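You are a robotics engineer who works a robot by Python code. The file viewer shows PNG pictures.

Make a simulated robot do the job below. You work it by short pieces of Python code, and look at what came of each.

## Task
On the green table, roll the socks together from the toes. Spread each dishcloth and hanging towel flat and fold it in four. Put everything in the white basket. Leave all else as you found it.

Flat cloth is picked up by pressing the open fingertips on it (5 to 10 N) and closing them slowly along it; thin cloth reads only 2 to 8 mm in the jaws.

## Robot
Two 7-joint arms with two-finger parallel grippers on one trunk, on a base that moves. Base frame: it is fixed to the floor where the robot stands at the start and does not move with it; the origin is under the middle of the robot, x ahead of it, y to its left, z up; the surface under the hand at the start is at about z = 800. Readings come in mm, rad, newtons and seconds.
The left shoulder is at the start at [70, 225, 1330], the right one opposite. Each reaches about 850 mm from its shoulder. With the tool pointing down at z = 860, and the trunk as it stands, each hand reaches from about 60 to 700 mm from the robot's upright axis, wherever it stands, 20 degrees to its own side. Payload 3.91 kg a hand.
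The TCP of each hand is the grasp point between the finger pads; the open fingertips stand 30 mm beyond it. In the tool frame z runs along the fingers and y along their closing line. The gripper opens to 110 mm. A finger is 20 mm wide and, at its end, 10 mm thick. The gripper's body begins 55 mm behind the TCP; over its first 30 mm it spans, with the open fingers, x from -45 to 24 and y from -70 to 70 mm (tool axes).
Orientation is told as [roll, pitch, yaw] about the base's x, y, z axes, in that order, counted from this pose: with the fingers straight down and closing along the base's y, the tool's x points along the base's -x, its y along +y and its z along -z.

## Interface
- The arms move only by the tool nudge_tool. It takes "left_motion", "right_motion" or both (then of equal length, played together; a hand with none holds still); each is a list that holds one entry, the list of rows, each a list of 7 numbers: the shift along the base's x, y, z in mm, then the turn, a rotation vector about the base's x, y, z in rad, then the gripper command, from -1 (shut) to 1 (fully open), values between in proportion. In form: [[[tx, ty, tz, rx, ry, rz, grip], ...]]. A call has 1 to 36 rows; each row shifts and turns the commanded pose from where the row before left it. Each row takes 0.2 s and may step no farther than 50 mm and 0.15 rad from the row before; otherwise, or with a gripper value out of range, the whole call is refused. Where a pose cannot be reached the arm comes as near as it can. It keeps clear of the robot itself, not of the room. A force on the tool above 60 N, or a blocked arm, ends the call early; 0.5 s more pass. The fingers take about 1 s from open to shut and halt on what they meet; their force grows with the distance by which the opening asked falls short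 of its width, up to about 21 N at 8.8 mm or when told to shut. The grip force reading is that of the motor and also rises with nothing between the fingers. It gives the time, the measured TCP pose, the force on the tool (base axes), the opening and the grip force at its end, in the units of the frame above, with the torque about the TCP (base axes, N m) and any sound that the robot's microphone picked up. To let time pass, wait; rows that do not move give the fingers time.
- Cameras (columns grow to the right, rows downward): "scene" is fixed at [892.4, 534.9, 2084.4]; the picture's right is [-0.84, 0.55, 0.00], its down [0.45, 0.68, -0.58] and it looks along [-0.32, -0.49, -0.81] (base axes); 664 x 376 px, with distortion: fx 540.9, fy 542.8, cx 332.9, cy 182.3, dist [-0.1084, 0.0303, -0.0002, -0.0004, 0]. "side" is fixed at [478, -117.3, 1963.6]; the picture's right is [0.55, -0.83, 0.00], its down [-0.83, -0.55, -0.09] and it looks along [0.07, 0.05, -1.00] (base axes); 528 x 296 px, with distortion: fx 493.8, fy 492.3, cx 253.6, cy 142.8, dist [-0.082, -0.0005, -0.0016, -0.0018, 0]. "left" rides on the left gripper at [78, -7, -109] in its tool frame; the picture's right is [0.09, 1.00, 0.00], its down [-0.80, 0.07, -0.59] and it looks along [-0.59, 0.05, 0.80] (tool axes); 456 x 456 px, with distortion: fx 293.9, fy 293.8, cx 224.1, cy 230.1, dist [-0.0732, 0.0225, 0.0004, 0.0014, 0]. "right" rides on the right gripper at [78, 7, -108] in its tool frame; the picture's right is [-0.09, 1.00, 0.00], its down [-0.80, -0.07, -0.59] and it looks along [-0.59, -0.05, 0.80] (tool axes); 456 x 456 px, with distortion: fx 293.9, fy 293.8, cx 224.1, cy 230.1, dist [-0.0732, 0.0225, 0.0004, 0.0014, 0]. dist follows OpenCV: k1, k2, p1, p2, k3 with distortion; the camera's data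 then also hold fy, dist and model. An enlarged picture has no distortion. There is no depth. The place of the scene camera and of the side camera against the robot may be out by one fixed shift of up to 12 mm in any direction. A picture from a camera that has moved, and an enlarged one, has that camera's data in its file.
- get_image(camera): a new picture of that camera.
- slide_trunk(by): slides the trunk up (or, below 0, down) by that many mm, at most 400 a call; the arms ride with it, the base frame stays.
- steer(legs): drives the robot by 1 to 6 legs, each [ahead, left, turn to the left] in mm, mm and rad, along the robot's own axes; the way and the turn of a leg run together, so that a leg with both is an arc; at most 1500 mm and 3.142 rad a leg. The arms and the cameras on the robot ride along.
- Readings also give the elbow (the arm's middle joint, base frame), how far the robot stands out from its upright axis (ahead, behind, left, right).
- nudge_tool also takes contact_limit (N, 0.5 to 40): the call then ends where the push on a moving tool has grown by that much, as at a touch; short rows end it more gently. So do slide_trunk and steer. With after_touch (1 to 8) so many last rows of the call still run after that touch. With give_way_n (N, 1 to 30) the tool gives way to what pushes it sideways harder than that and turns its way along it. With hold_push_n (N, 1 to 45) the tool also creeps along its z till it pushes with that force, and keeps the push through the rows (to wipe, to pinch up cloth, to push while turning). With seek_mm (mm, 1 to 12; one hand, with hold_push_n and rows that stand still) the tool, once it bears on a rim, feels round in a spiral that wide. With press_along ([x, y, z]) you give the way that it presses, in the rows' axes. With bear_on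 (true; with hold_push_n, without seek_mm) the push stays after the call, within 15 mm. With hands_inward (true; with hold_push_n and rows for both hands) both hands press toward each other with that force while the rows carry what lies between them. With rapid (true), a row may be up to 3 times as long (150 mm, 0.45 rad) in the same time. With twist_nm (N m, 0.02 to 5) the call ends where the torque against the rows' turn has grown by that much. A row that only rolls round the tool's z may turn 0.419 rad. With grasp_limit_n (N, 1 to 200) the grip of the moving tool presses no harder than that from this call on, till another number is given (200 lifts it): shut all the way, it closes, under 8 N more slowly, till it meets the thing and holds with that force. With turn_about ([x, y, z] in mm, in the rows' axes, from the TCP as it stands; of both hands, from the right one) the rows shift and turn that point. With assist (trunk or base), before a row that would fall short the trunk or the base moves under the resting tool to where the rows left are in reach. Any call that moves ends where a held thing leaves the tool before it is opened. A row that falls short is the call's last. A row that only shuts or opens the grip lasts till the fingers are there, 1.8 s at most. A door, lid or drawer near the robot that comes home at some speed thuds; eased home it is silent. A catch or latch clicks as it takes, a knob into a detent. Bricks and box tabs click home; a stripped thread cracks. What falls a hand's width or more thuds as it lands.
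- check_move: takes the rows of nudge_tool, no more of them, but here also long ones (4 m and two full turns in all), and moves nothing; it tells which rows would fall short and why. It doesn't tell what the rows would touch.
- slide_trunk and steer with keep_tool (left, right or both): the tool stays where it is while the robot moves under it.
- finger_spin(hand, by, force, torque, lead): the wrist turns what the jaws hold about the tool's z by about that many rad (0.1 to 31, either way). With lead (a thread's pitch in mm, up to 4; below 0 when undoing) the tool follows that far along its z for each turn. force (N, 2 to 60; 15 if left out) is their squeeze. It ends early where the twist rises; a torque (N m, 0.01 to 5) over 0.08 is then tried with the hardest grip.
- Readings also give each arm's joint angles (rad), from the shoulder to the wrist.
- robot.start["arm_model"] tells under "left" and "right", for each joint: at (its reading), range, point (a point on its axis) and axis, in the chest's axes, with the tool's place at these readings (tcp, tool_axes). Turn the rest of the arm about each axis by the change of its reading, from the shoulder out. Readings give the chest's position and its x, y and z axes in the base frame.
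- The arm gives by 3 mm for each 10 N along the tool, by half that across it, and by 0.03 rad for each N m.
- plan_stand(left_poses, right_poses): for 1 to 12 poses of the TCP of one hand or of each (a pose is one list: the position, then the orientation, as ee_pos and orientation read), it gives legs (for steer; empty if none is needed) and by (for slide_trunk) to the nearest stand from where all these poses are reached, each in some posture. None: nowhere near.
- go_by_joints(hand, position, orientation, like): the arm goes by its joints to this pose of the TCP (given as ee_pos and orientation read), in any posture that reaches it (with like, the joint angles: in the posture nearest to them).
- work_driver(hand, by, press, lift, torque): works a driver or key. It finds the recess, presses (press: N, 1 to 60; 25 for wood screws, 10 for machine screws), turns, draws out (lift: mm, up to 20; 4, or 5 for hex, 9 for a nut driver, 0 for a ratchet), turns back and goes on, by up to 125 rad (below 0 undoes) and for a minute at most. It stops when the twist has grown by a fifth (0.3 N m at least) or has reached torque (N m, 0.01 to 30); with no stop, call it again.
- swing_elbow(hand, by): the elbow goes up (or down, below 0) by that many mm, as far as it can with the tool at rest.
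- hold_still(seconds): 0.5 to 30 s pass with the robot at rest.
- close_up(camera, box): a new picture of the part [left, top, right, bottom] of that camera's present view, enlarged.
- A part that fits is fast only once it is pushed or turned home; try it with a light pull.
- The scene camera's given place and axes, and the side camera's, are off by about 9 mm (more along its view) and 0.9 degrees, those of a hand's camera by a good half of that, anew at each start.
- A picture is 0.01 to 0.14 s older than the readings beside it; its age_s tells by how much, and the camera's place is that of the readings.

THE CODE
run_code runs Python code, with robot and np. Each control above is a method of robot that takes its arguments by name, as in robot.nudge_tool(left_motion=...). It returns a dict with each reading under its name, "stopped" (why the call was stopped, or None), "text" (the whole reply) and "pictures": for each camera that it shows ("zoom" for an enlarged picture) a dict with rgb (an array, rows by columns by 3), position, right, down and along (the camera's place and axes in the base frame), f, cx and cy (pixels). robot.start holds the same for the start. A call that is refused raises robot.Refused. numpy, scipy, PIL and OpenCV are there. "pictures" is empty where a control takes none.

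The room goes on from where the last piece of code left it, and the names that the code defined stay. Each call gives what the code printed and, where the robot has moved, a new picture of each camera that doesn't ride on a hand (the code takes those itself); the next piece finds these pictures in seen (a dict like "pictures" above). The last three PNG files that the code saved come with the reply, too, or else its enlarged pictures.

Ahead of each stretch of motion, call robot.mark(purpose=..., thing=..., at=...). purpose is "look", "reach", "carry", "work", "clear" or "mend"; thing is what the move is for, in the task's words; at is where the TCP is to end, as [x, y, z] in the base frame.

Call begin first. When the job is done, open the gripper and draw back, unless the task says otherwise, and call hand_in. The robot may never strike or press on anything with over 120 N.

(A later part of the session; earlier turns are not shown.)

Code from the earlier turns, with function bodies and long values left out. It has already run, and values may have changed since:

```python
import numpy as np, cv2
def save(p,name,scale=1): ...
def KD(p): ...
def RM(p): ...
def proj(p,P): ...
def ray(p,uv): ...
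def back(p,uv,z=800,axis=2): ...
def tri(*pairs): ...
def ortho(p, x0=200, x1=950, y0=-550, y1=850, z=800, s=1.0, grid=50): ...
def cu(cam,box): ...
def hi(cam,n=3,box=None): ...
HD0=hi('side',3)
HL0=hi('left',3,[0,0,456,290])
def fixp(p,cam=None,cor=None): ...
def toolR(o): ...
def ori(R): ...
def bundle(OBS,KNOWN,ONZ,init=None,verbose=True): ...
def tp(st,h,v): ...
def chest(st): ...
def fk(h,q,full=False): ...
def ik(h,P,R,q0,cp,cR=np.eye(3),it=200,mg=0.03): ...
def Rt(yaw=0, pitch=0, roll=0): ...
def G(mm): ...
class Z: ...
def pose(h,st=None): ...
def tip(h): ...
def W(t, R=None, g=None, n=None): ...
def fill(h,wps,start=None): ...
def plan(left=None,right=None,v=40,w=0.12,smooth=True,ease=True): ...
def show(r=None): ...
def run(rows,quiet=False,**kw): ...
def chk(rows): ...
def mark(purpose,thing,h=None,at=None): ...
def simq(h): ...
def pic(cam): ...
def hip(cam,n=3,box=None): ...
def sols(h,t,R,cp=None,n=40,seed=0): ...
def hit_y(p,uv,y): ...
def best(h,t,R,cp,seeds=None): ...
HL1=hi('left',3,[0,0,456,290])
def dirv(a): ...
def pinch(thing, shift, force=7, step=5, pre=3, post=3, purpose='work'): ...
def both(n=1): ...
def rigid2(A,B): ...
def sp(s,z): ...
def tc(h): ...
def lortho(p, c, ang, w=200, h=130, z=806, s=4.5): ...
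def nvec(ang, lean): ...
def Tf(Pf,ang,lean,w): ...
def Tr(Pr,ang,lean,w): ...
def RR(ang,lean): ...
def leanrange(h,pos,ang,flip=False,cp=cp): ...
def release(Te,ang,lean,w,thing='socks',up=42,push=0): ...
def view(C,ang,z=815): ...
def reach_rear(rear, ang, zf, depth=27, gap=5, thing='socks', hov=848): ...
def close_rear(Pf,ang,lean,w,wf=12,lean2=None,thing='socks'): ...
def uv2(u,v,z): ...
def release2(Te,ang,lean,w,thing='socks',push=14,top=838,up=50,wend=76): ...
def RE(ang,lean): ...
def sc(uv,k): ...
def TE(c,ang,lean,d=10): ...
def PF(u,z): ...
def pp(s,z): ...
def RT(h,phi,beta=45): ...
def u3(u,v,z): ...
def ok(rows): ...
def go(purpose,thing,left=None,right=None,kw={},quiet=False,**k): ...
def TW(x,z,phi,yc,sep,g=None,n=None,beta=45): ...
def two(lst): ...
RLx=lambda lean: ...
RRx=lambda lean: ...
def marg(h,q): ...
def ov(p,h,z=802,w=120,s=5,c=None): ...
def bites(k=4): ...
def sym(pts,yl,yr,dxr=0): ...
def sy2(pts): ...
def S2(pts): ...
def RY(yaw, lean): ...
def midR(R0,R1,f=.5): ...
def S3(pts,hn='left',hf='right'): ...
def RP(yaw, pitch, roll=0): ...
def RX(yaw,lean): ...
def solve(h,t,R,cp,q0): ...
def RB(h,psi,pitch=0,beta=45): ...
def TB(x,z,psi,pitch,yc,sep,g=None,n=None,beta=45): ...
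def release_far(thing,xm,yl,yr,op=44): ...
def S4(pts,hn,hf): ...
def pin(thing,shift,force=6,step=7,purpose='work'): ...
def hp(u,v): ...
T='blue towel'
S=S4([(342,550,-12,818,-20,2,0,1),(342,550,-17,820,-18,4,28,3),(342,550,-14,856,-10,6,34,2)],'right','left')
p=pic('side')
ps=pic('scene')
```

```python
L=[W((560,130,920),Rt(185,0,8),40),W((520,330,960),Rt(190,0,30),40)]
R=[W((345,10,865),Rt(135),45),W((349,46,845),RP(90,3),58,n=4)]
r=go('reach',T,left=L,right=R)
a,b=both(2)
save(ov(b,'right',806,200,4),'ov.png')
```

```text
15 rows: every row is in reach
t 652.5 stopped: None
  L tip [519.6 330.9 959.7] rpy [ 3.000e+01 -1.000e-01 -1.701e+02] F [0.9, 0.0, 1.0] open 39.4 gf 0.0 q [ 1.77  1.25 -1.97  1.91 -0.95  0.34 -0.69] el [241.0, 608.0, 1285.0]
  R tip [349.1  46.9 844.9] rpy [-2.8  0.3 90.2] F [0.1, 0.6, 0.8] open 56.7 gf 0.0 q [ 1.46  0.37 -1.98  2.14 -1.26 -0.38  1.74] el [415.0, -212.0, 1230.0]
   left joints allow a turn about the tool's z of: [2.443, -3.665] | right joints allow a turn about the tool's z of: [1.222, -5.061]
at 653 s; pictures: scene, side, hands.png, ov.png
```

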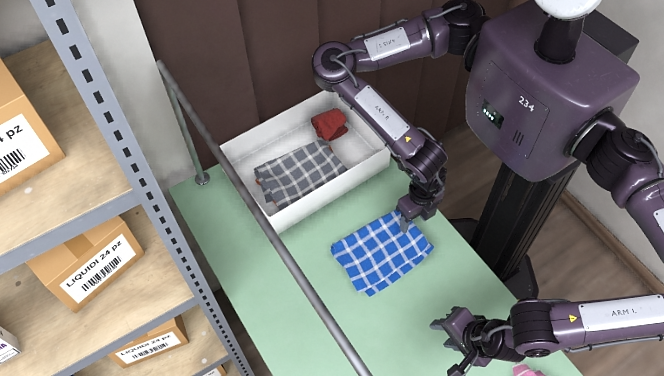

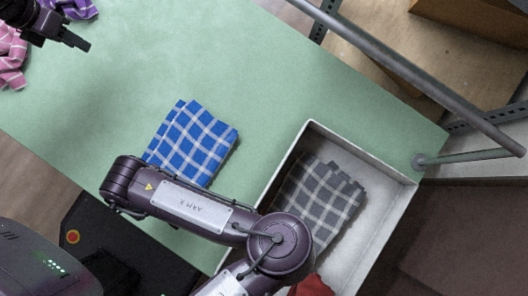

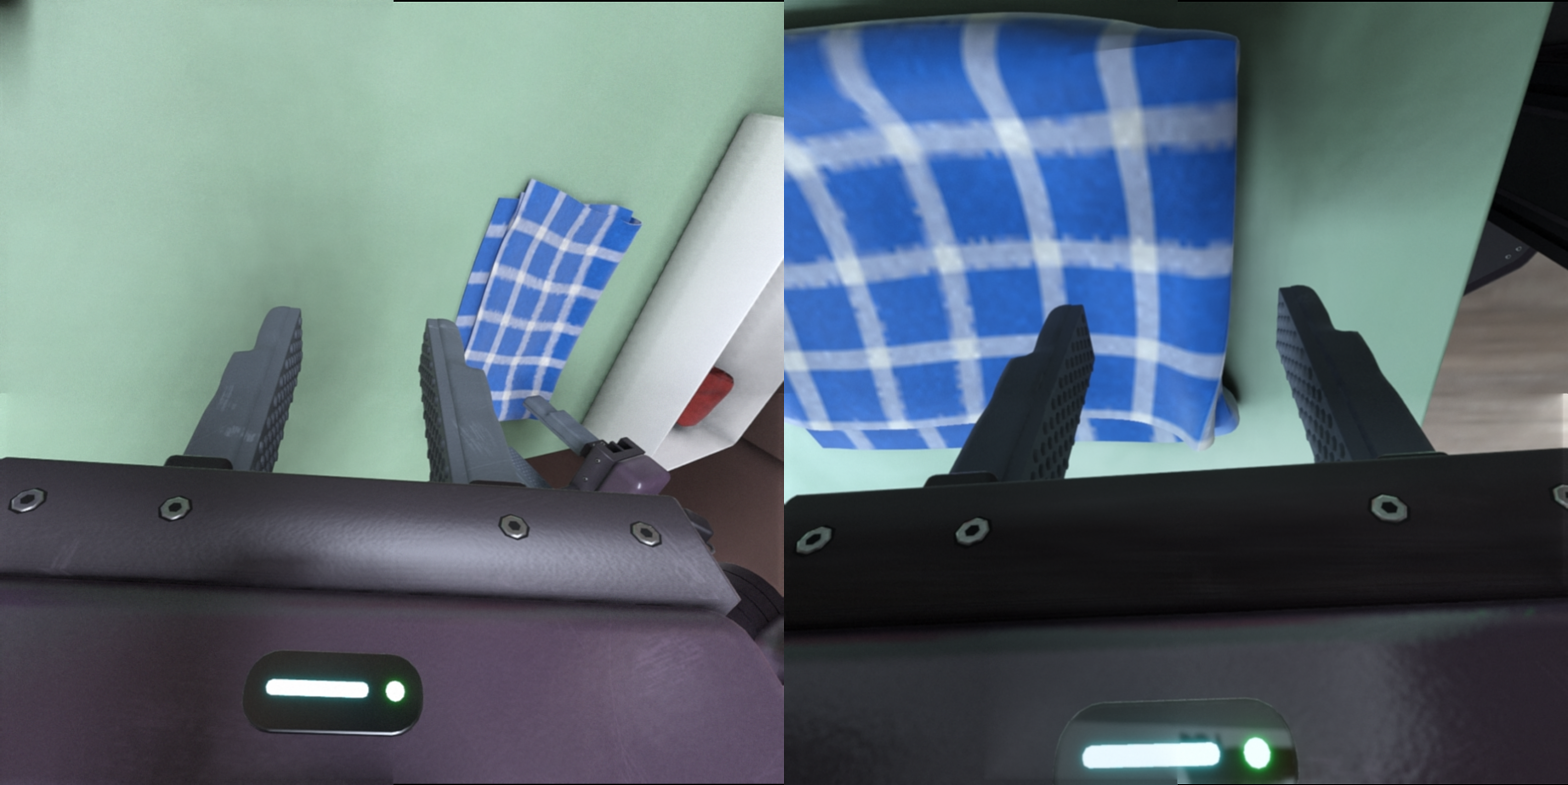

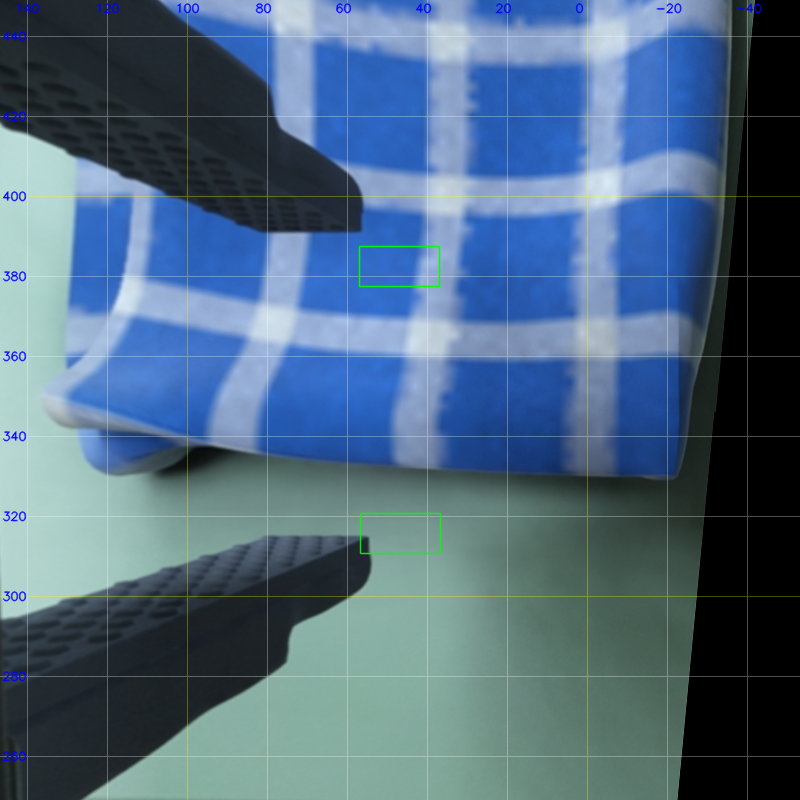

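```python
go('reach',T,right=[W((348,45,803),RP(90,3),58,n=4)],quiet=True)
r=pin(T,{'right':(26,0,0)},force=7)
b=hip('right',2);save(b,'r.png')
```

```text
5 rows: every row is in reach
pinch [('right', array([373.4,  45.5, 802.4]), 3.8, 21.2, [0.6, -1.7, 10.2])] None
at 657 s; pictures: scene, side, r.png
```

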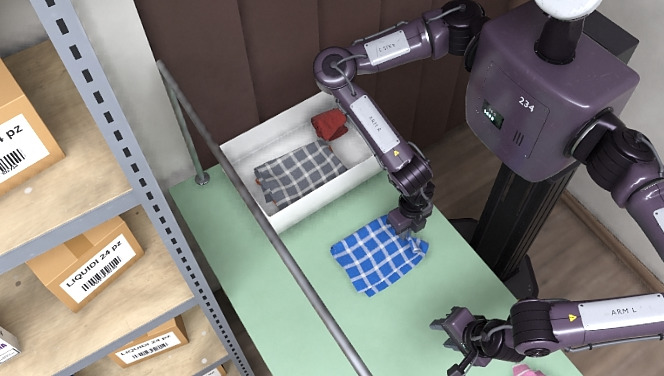

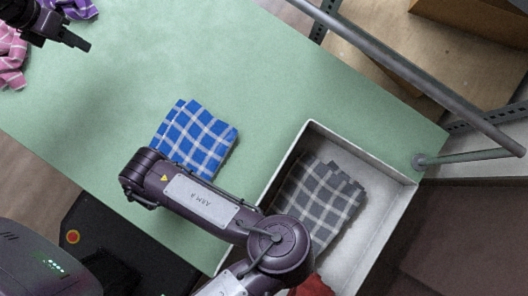

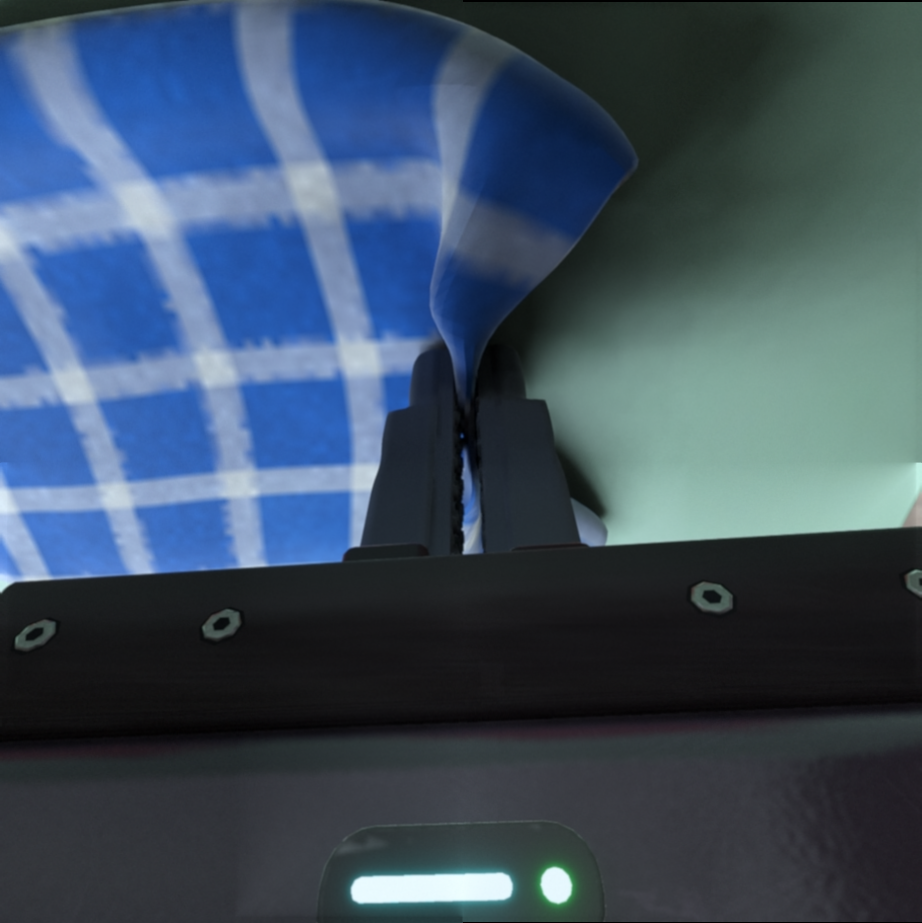

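```python
z=robot.close_up(camera='scene',box=[370,195,450,275])['pictures']['zoom'];save(z,'z1.png',1.5)
a=pic('left');uv=proj(a,np.array([360,60,810.]));print(uv)
u,v=np.ravel(uv)[:2]
z=robot.close_up(camera='left',box=[int(u-40),int(v-45),int(u+40),int(v+35)])['pictures']['zoom'];save(z,'z2.png',1.8)
```

```text
[286.05013296 233.25670897]
at 657 s; pictures: z1.png, z2.png
```

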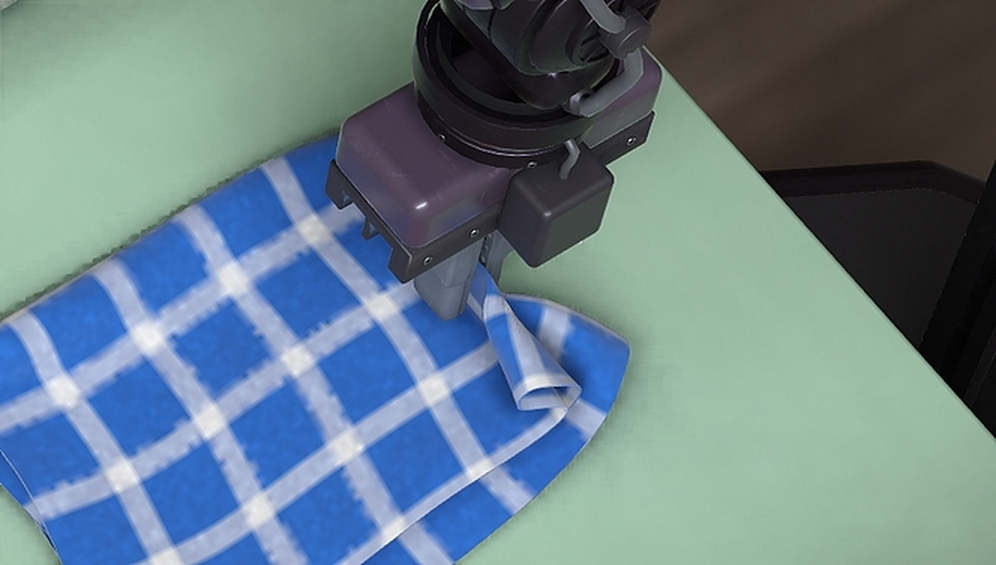

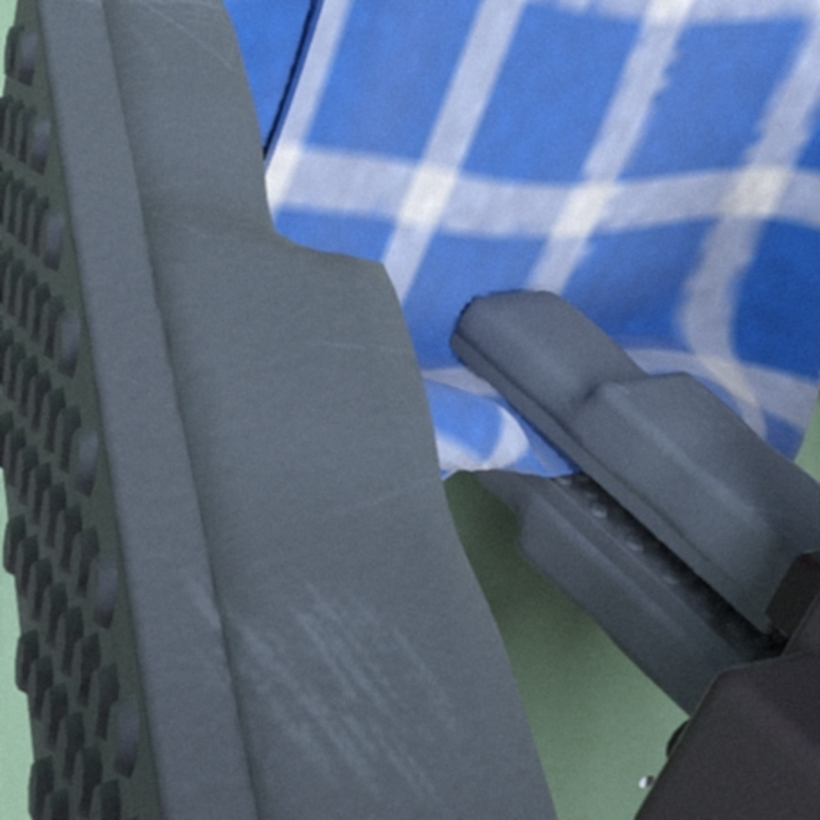

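```python
r=go('carry',T,right=[W((378,45,845),RP(90,3),0,n=4)],quiet=True)
print(r['right_opening'])
z=robot.close_up(camera='scene',box=[370,190,450,270])['pictures']['zoom'];save(z,'z1.png',1.5)
b=hip('right',2);save(b,'r.png')
```

```text
5 rows: every row is in reach
3.8
at 659 s; pictures: scene, side, z1.png, r.png
```

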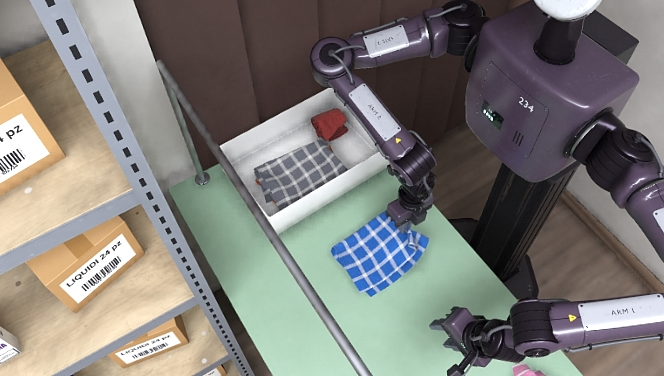

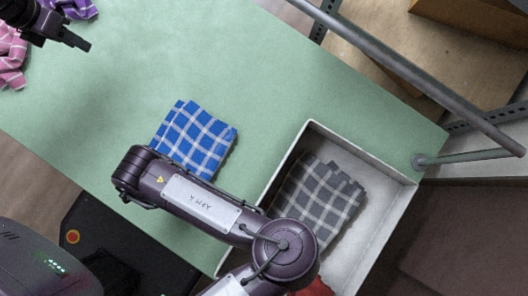

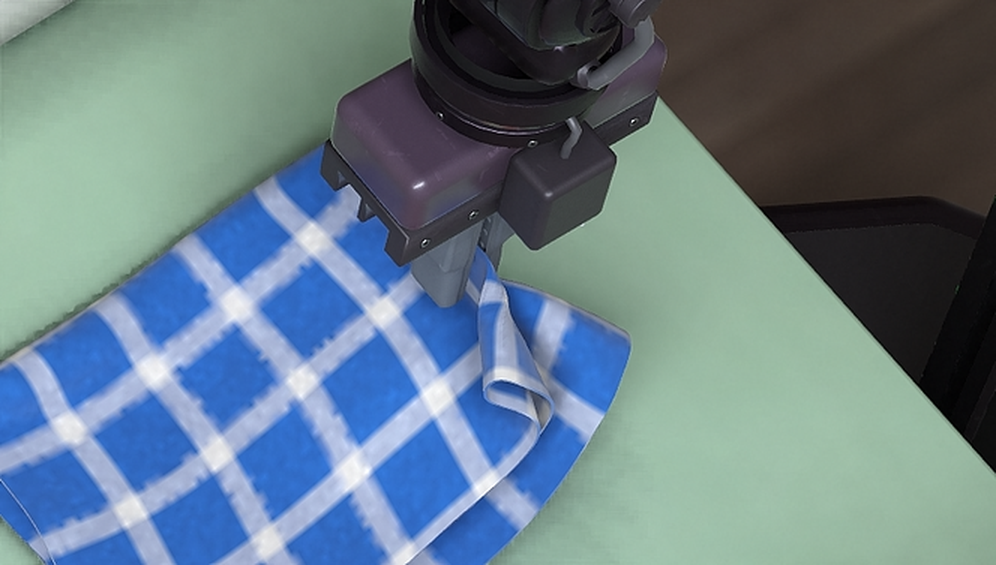

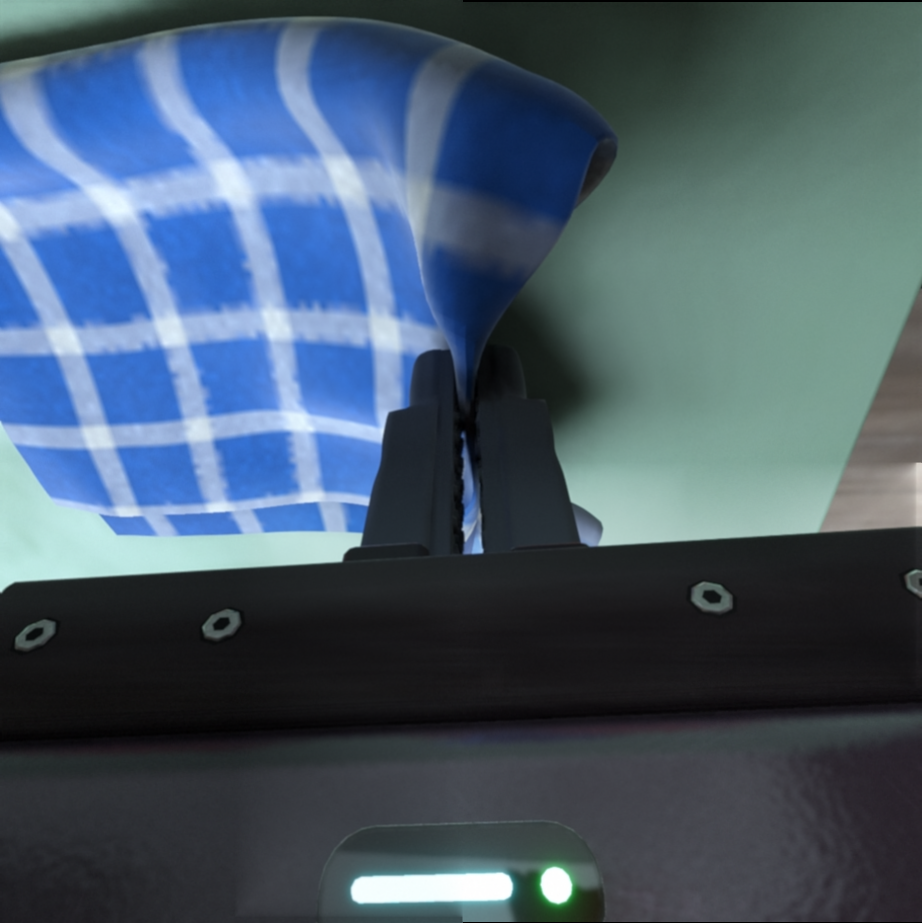

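```python
r=go('carry',T,right=[W((430,32,1000),RP(88,2)),W((505,-50,1125),RP(85,2)),W((595,-200,1140),RP(84,2)),W((603,-264,1095),RP(86,2),n=4)])
z=robot.close_up(camera='scene',box=[210,90,360,240])['pictures']['zoom'];save(z,'z1.png',1.5)
b=hip('right',2);save(b,'r.png')
```

```text
18 rows: every row is in reach
t 662.7 stopped: None
  L tip [519.7 330.3 959.5] rpy [ 2.990e+01 -1.000e-01 -1.701e+02] F [0.2, -1.1, 1.4] open 39.4 gf 0.0 q [ 1.83  1.25 -2.04  1.92 -0.93  0.35 -0.68] el [241.0, 607.0, 1288.0]
  R tip [ 603.7 -264.7 1094.9] rpy [-1.9 -0.3 86.3] F [-0.2, -0.1, 1.3] open 3.8 gf 21.1 q [ 2.39  0.74 -2.51  1.45 -1.29  0.58  0.59] el [299.0, -316.0, 1424.0]
   right joints allow a turn about the tool's z of: [2.443, -3.491]
at 664 s; pictures: scene, side, z1.png, r.png
```

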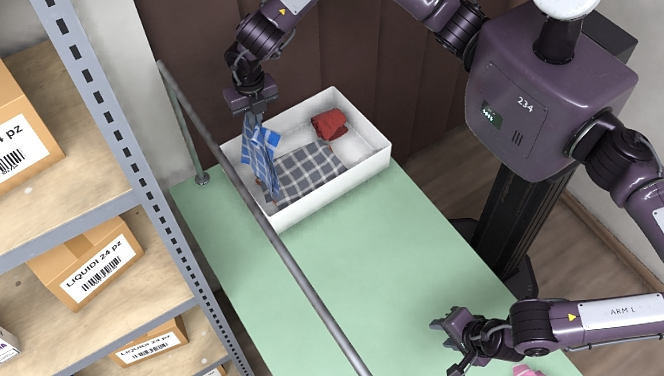

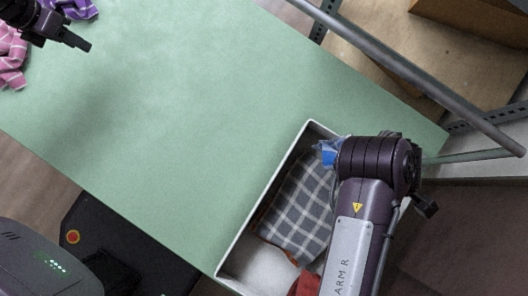

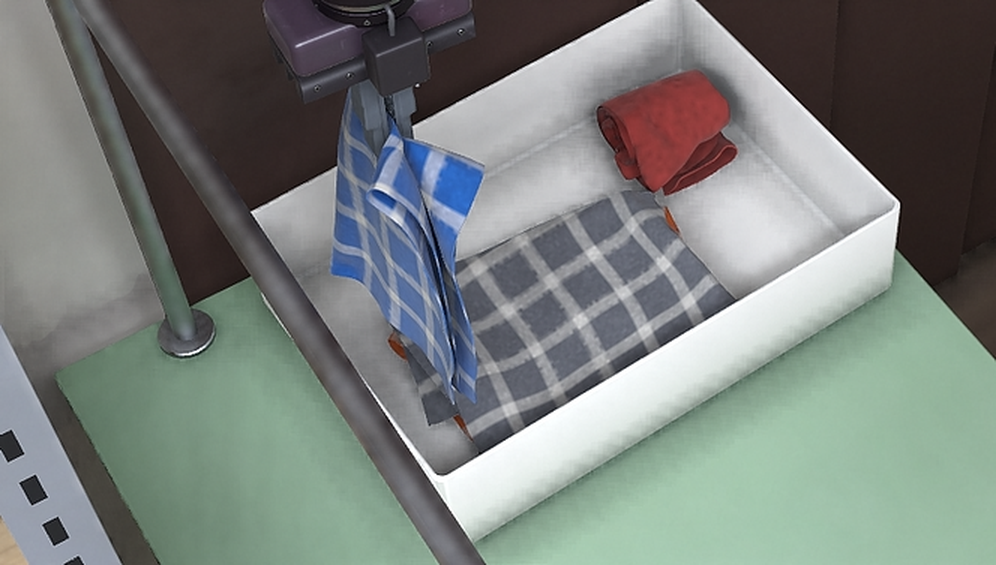

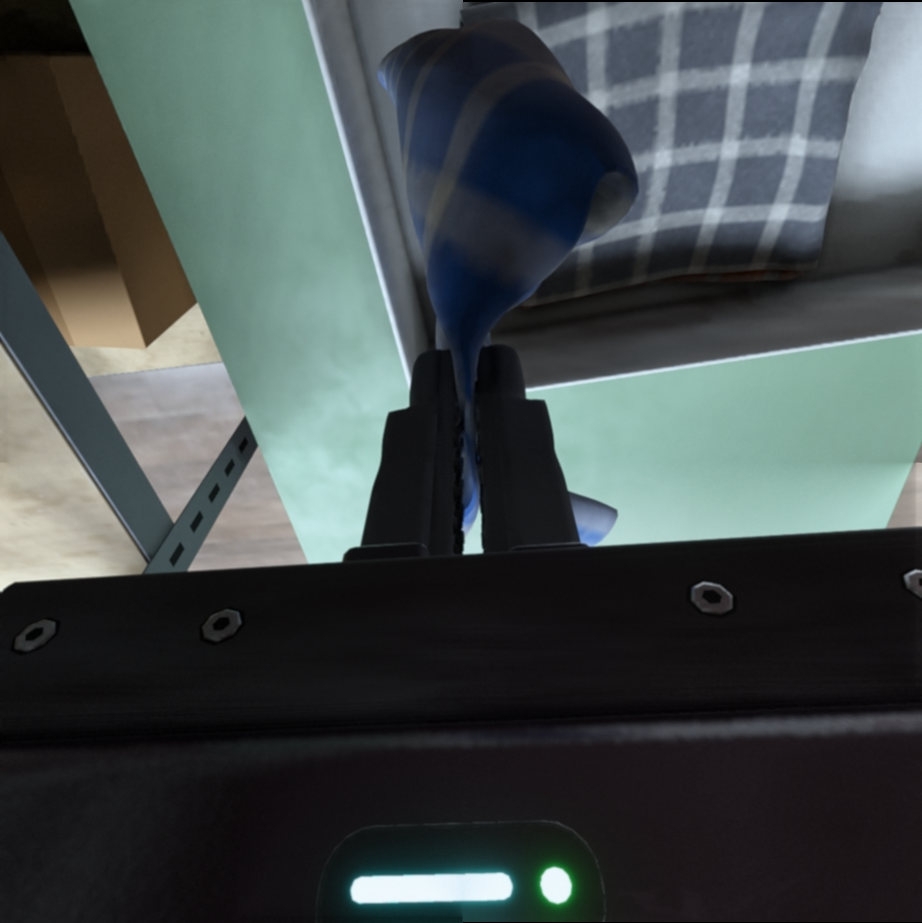

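```python
h=14
r=go('carry',T,right=[W((603,-264,1038+h),RP(88,2),n=2),W((578,-264,1008+h),RP(90,4)),W((520,-264,945+h),RP(90,10)),W((462,-262,882+h),RP(90,20)),W((420,-260,845+h),RP(90,30),n=4)],v=38)
z=robot.close_up(camera='scene',box=[230,100,380,250])['pictures']['zoom'];save(z,'z1.png',1.5)
b=hip('right',2);save(b,'r.png')
```

```text
13 rows: every row is in reach
t 667.7 stopped: None
  L tip [519.7 329.8 960.1] rpy [ 2.990e+01 -1.000e-01 -1.701e+02] F [1.9, 0.1, 0.6] open 39.4 gf 0.0 q [ 1.83  1.24 -2.04  1.91 -0.93  0.35 -0.68] el [242.0, 607.0, 1288.0]
  R tip [ 419.8 -259.6  858.6] rpy [-30.2   0.1  89.8] F [3.1, 0.0, 1.2] open 3.8 gf 20.9 q [ 1.4   1.82 -2.15  2.29 -0.35 -0.53  0.04] el [72.0, -417.0, 1268.0]
   right joints allow a turn about the tool's z of: [2.967, -2.967]
at 668 s; pictures: scene, side, z1.png, r.png
```

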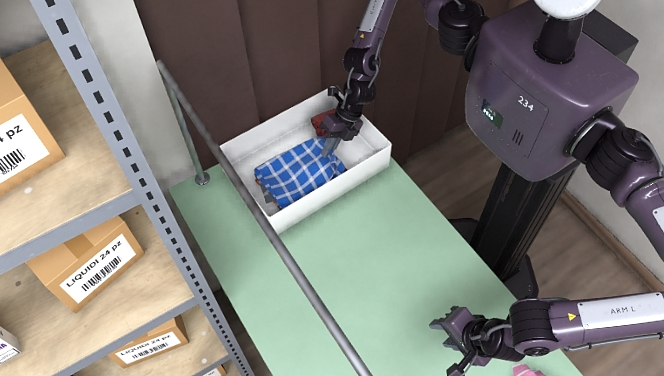

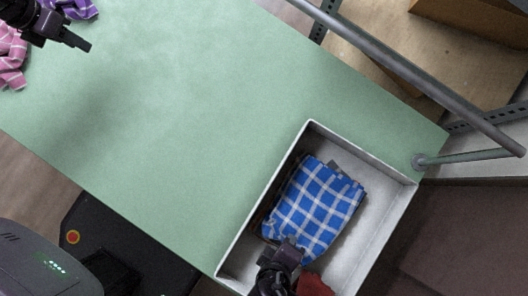

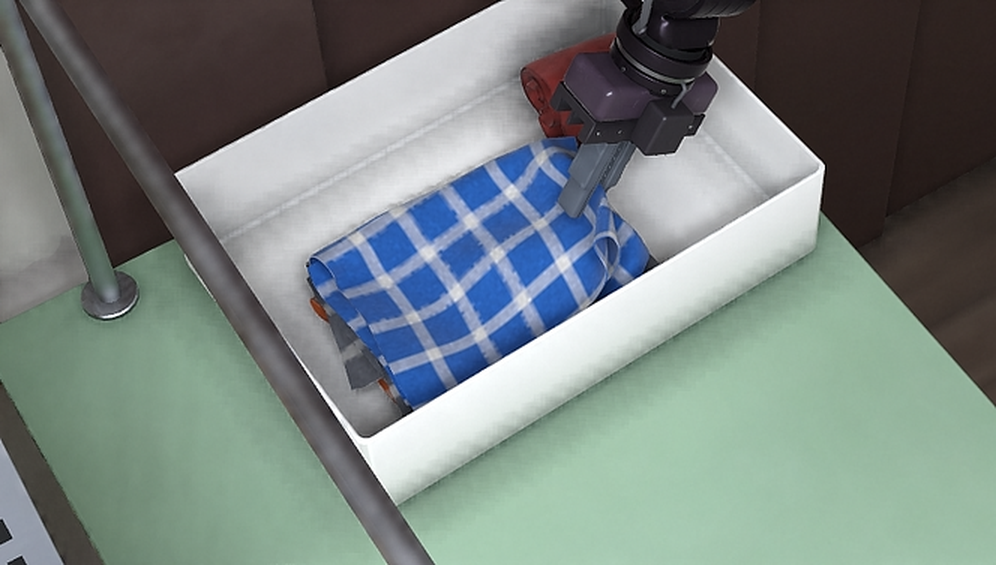

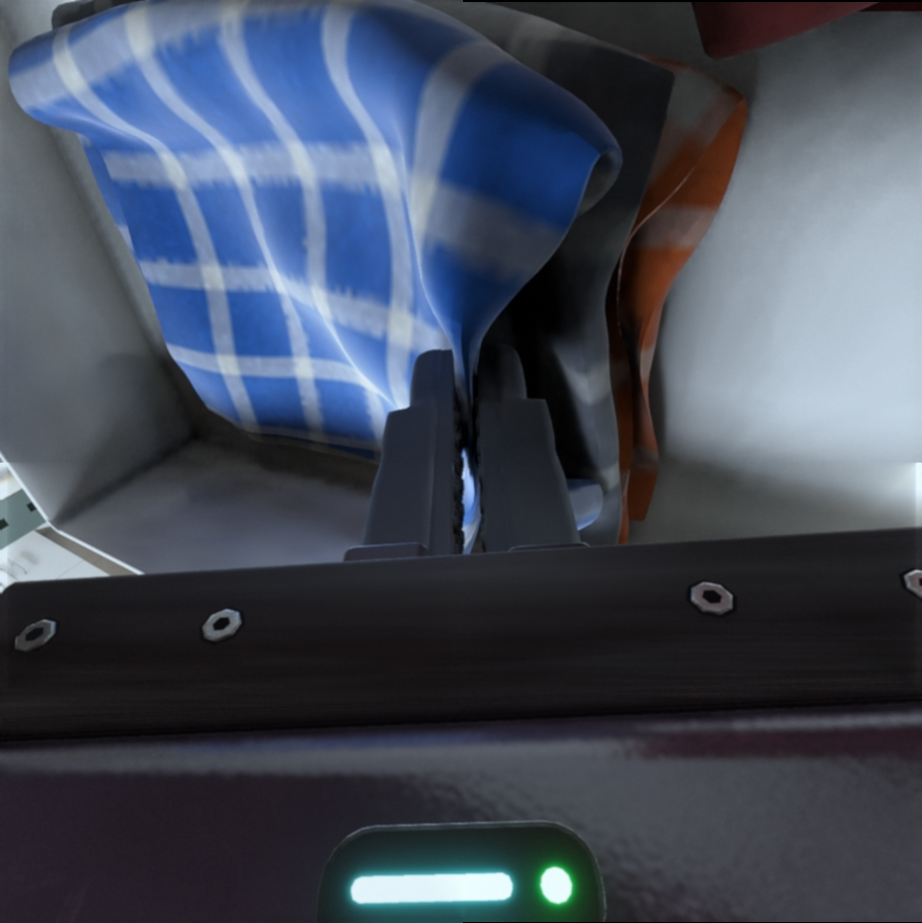

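```python
r=go('clear',T,right=[W((404,-260,857),RP(90,30),30,n=4),W((392,-258,875),RP(90,24),32,n=2),W((400,-225,950),RP(95,10),32),W((420,-150,985),RP(100,5),32,n=3)],quiet=True)
z=robot.close_up(camera='scene',box=[230,100,380,250])['pictures']['zoom'];save(z,'z1.png',1.5)
b=hip('right',2);save(b,'r.png')
```

```text
13 rows: every row is in reach
at 671 s; pictures: scene, side, z1.png, r.png
```

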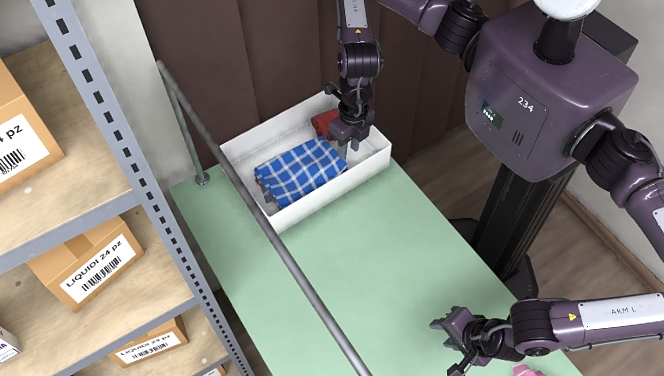

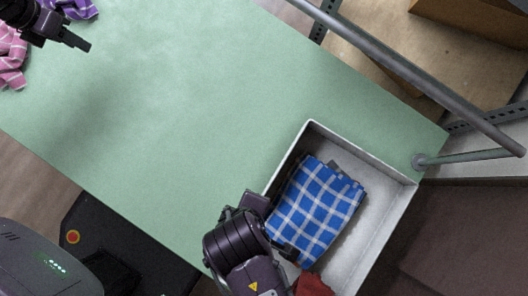

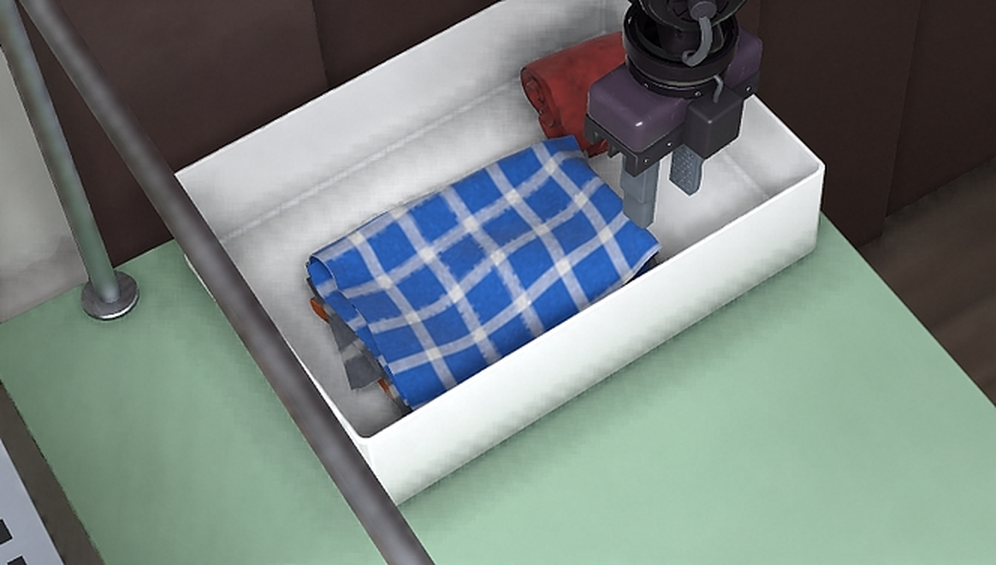

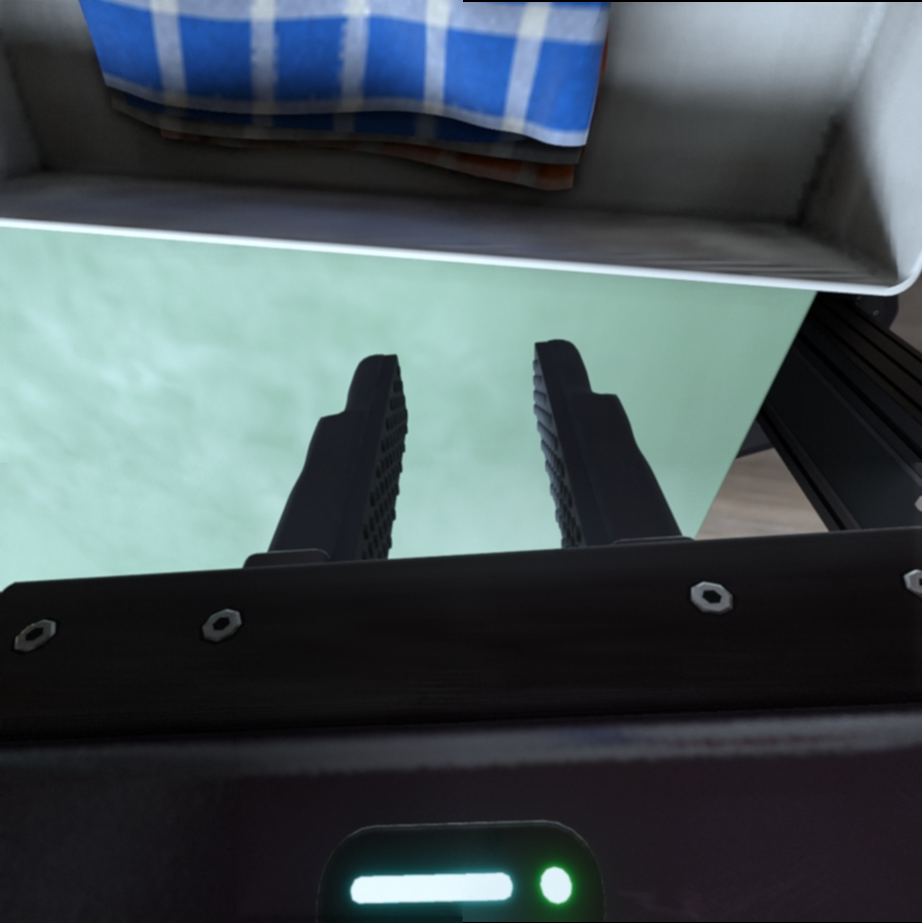

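```python
cands=[]
def scan(name,v):
    if isinstance(v,dict) and 'rgb' in v and 'position' in v:
        try:
            out=[]
            for P in ((640,520,805),(430,550,805)):
                d=np.array(P)-np.array(v['position']);
                if d@np.array(v['along'])<=0: out.append(False);continue
                uv=np.ravel(proj(v,np.array(P,float)));H,Wd=v['rgb'].shape[:2]
                out.append(bool(0<uv[0]<Wd and 0<uv[1]<H))
            if any(out): cands.append((name,v));print(name,np.round(v['position']),np.round(v['along'],2),v['rgb'].shape,out)
        except Exception as e: pass
    elif isinstance(v,dict) and len(v)<40:
        for k,x in v.items():
            if isinstance(x,dict): scan(name+'.'+str(k),x)
for k,v in list(globals().items()):
    if isinstance(v,dict) and not k.startswith('_'): scan(k,v)
scan('start',robot.start['pictures'])
z=robot.close_up(camera='side',box=[0,0,120,110])['pictures']['zoom'];save(z,'z1.png',2)
```

```text
seen.side [ 478. -117. 1964.] [ 0.07  0.05 -1.  ] (296, 528, 3) [False, True]
L0 [ 418.  126. 1394.] [ 0.59  0.05 -0.81] (456, 456, 3) [True, False]
D0 [ 478. -117. 1964.] [ 0.07  0.05 -1.  ] (296, 528, 3) [False, True]
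z2 [ 418.  126. 1394.] [ 0.59  0.05 -0.81] (456, 456, 3) [True, True]
HD0 [ 478. -117. 1964.] [ 0.07  0.05 -1.  ] (898, 1596, 3) [False, True]
HL0 [ 418.  126. 1394.] [ 0.59  0.05 -0.81] (867, 1359, 3) [True, True]
st.pictures.left [ 418.  126. 1394.] [ 0.59  0.05 -0.81] (456, 456, 3) [True, False]
st.pictures.side [ 478. -117. 1964.] [ 0.07  0.05 -1.  ] (296, 528, 3) [False, True]
D [ 480. -115. 1959.] [ 0.07  0.04 -1.  ] (296, 528, 3) [False, True]
b [ 418. -218. 1117.] [ 0.02  0.59 -0.8 ] (923, 922, 3) [True, True]
HL1 [ 417.  280. 1335.] [ 0.59  0.05 -0.81] (867, 1359, 3) [True, True]
HR2 [ 504.  -56. 1017.] [-0.24  0.55 -0.8 ] (923, 922, 3) [True, True]
HL3 [ 481.  500. 1111.] [ 0.53 -0.61 -0.59] (923, 922, 3) [True, False]
HR3 [ 548. -220. 1097.] [ 0.52  0.62 -0.59] (923, 922, 3) [True, False]
p [ 480. -115. 1959.] [ 0.07  0.04 -1.  ] (296, 528, 3) [False, True]
start.left [ 418.  126. 1394.] [ 0.59  0.05 -0.81] (456, 456, 3) [True, False]
start.side [ 478. -117. 1964.] [ 0.07  0.05 -1.  ] (296, 528, 3) [False, True]
at 671 s; pictures: z1.png
```

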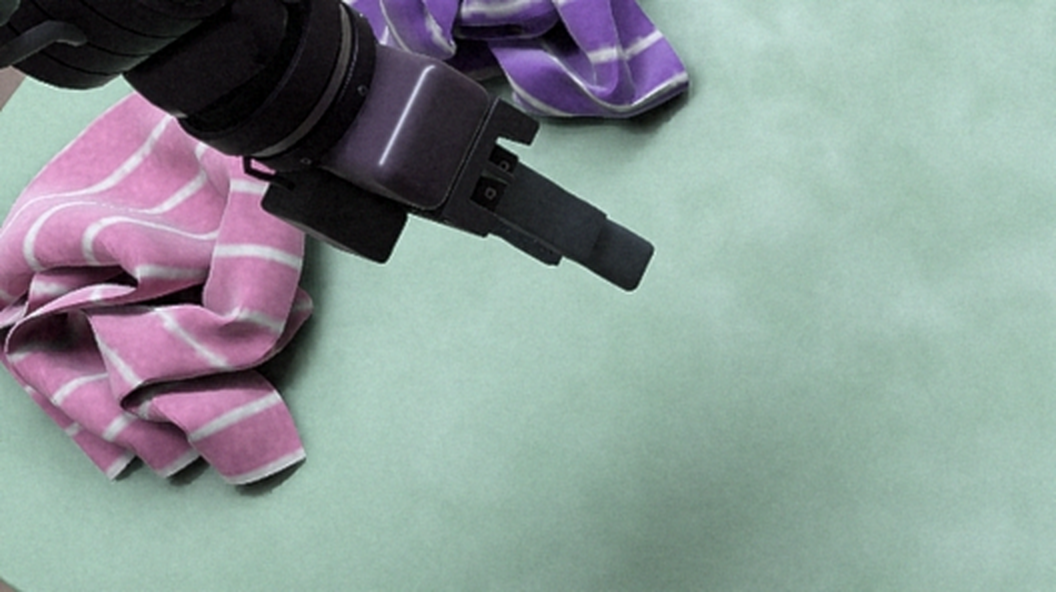

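```python
save(np.hstack([ortho(HL1,280,800,370,700,808,2,50),ortho(HL0,280,800,370,700,808,2,50)]),'o.png')
save(ortho(HD0,280,800,370,700,808,2,50),'o2.png')
save(HL1,'o3.png')
```

```text
at 671 s; pictures: o.png, o2.png, o3.png
```

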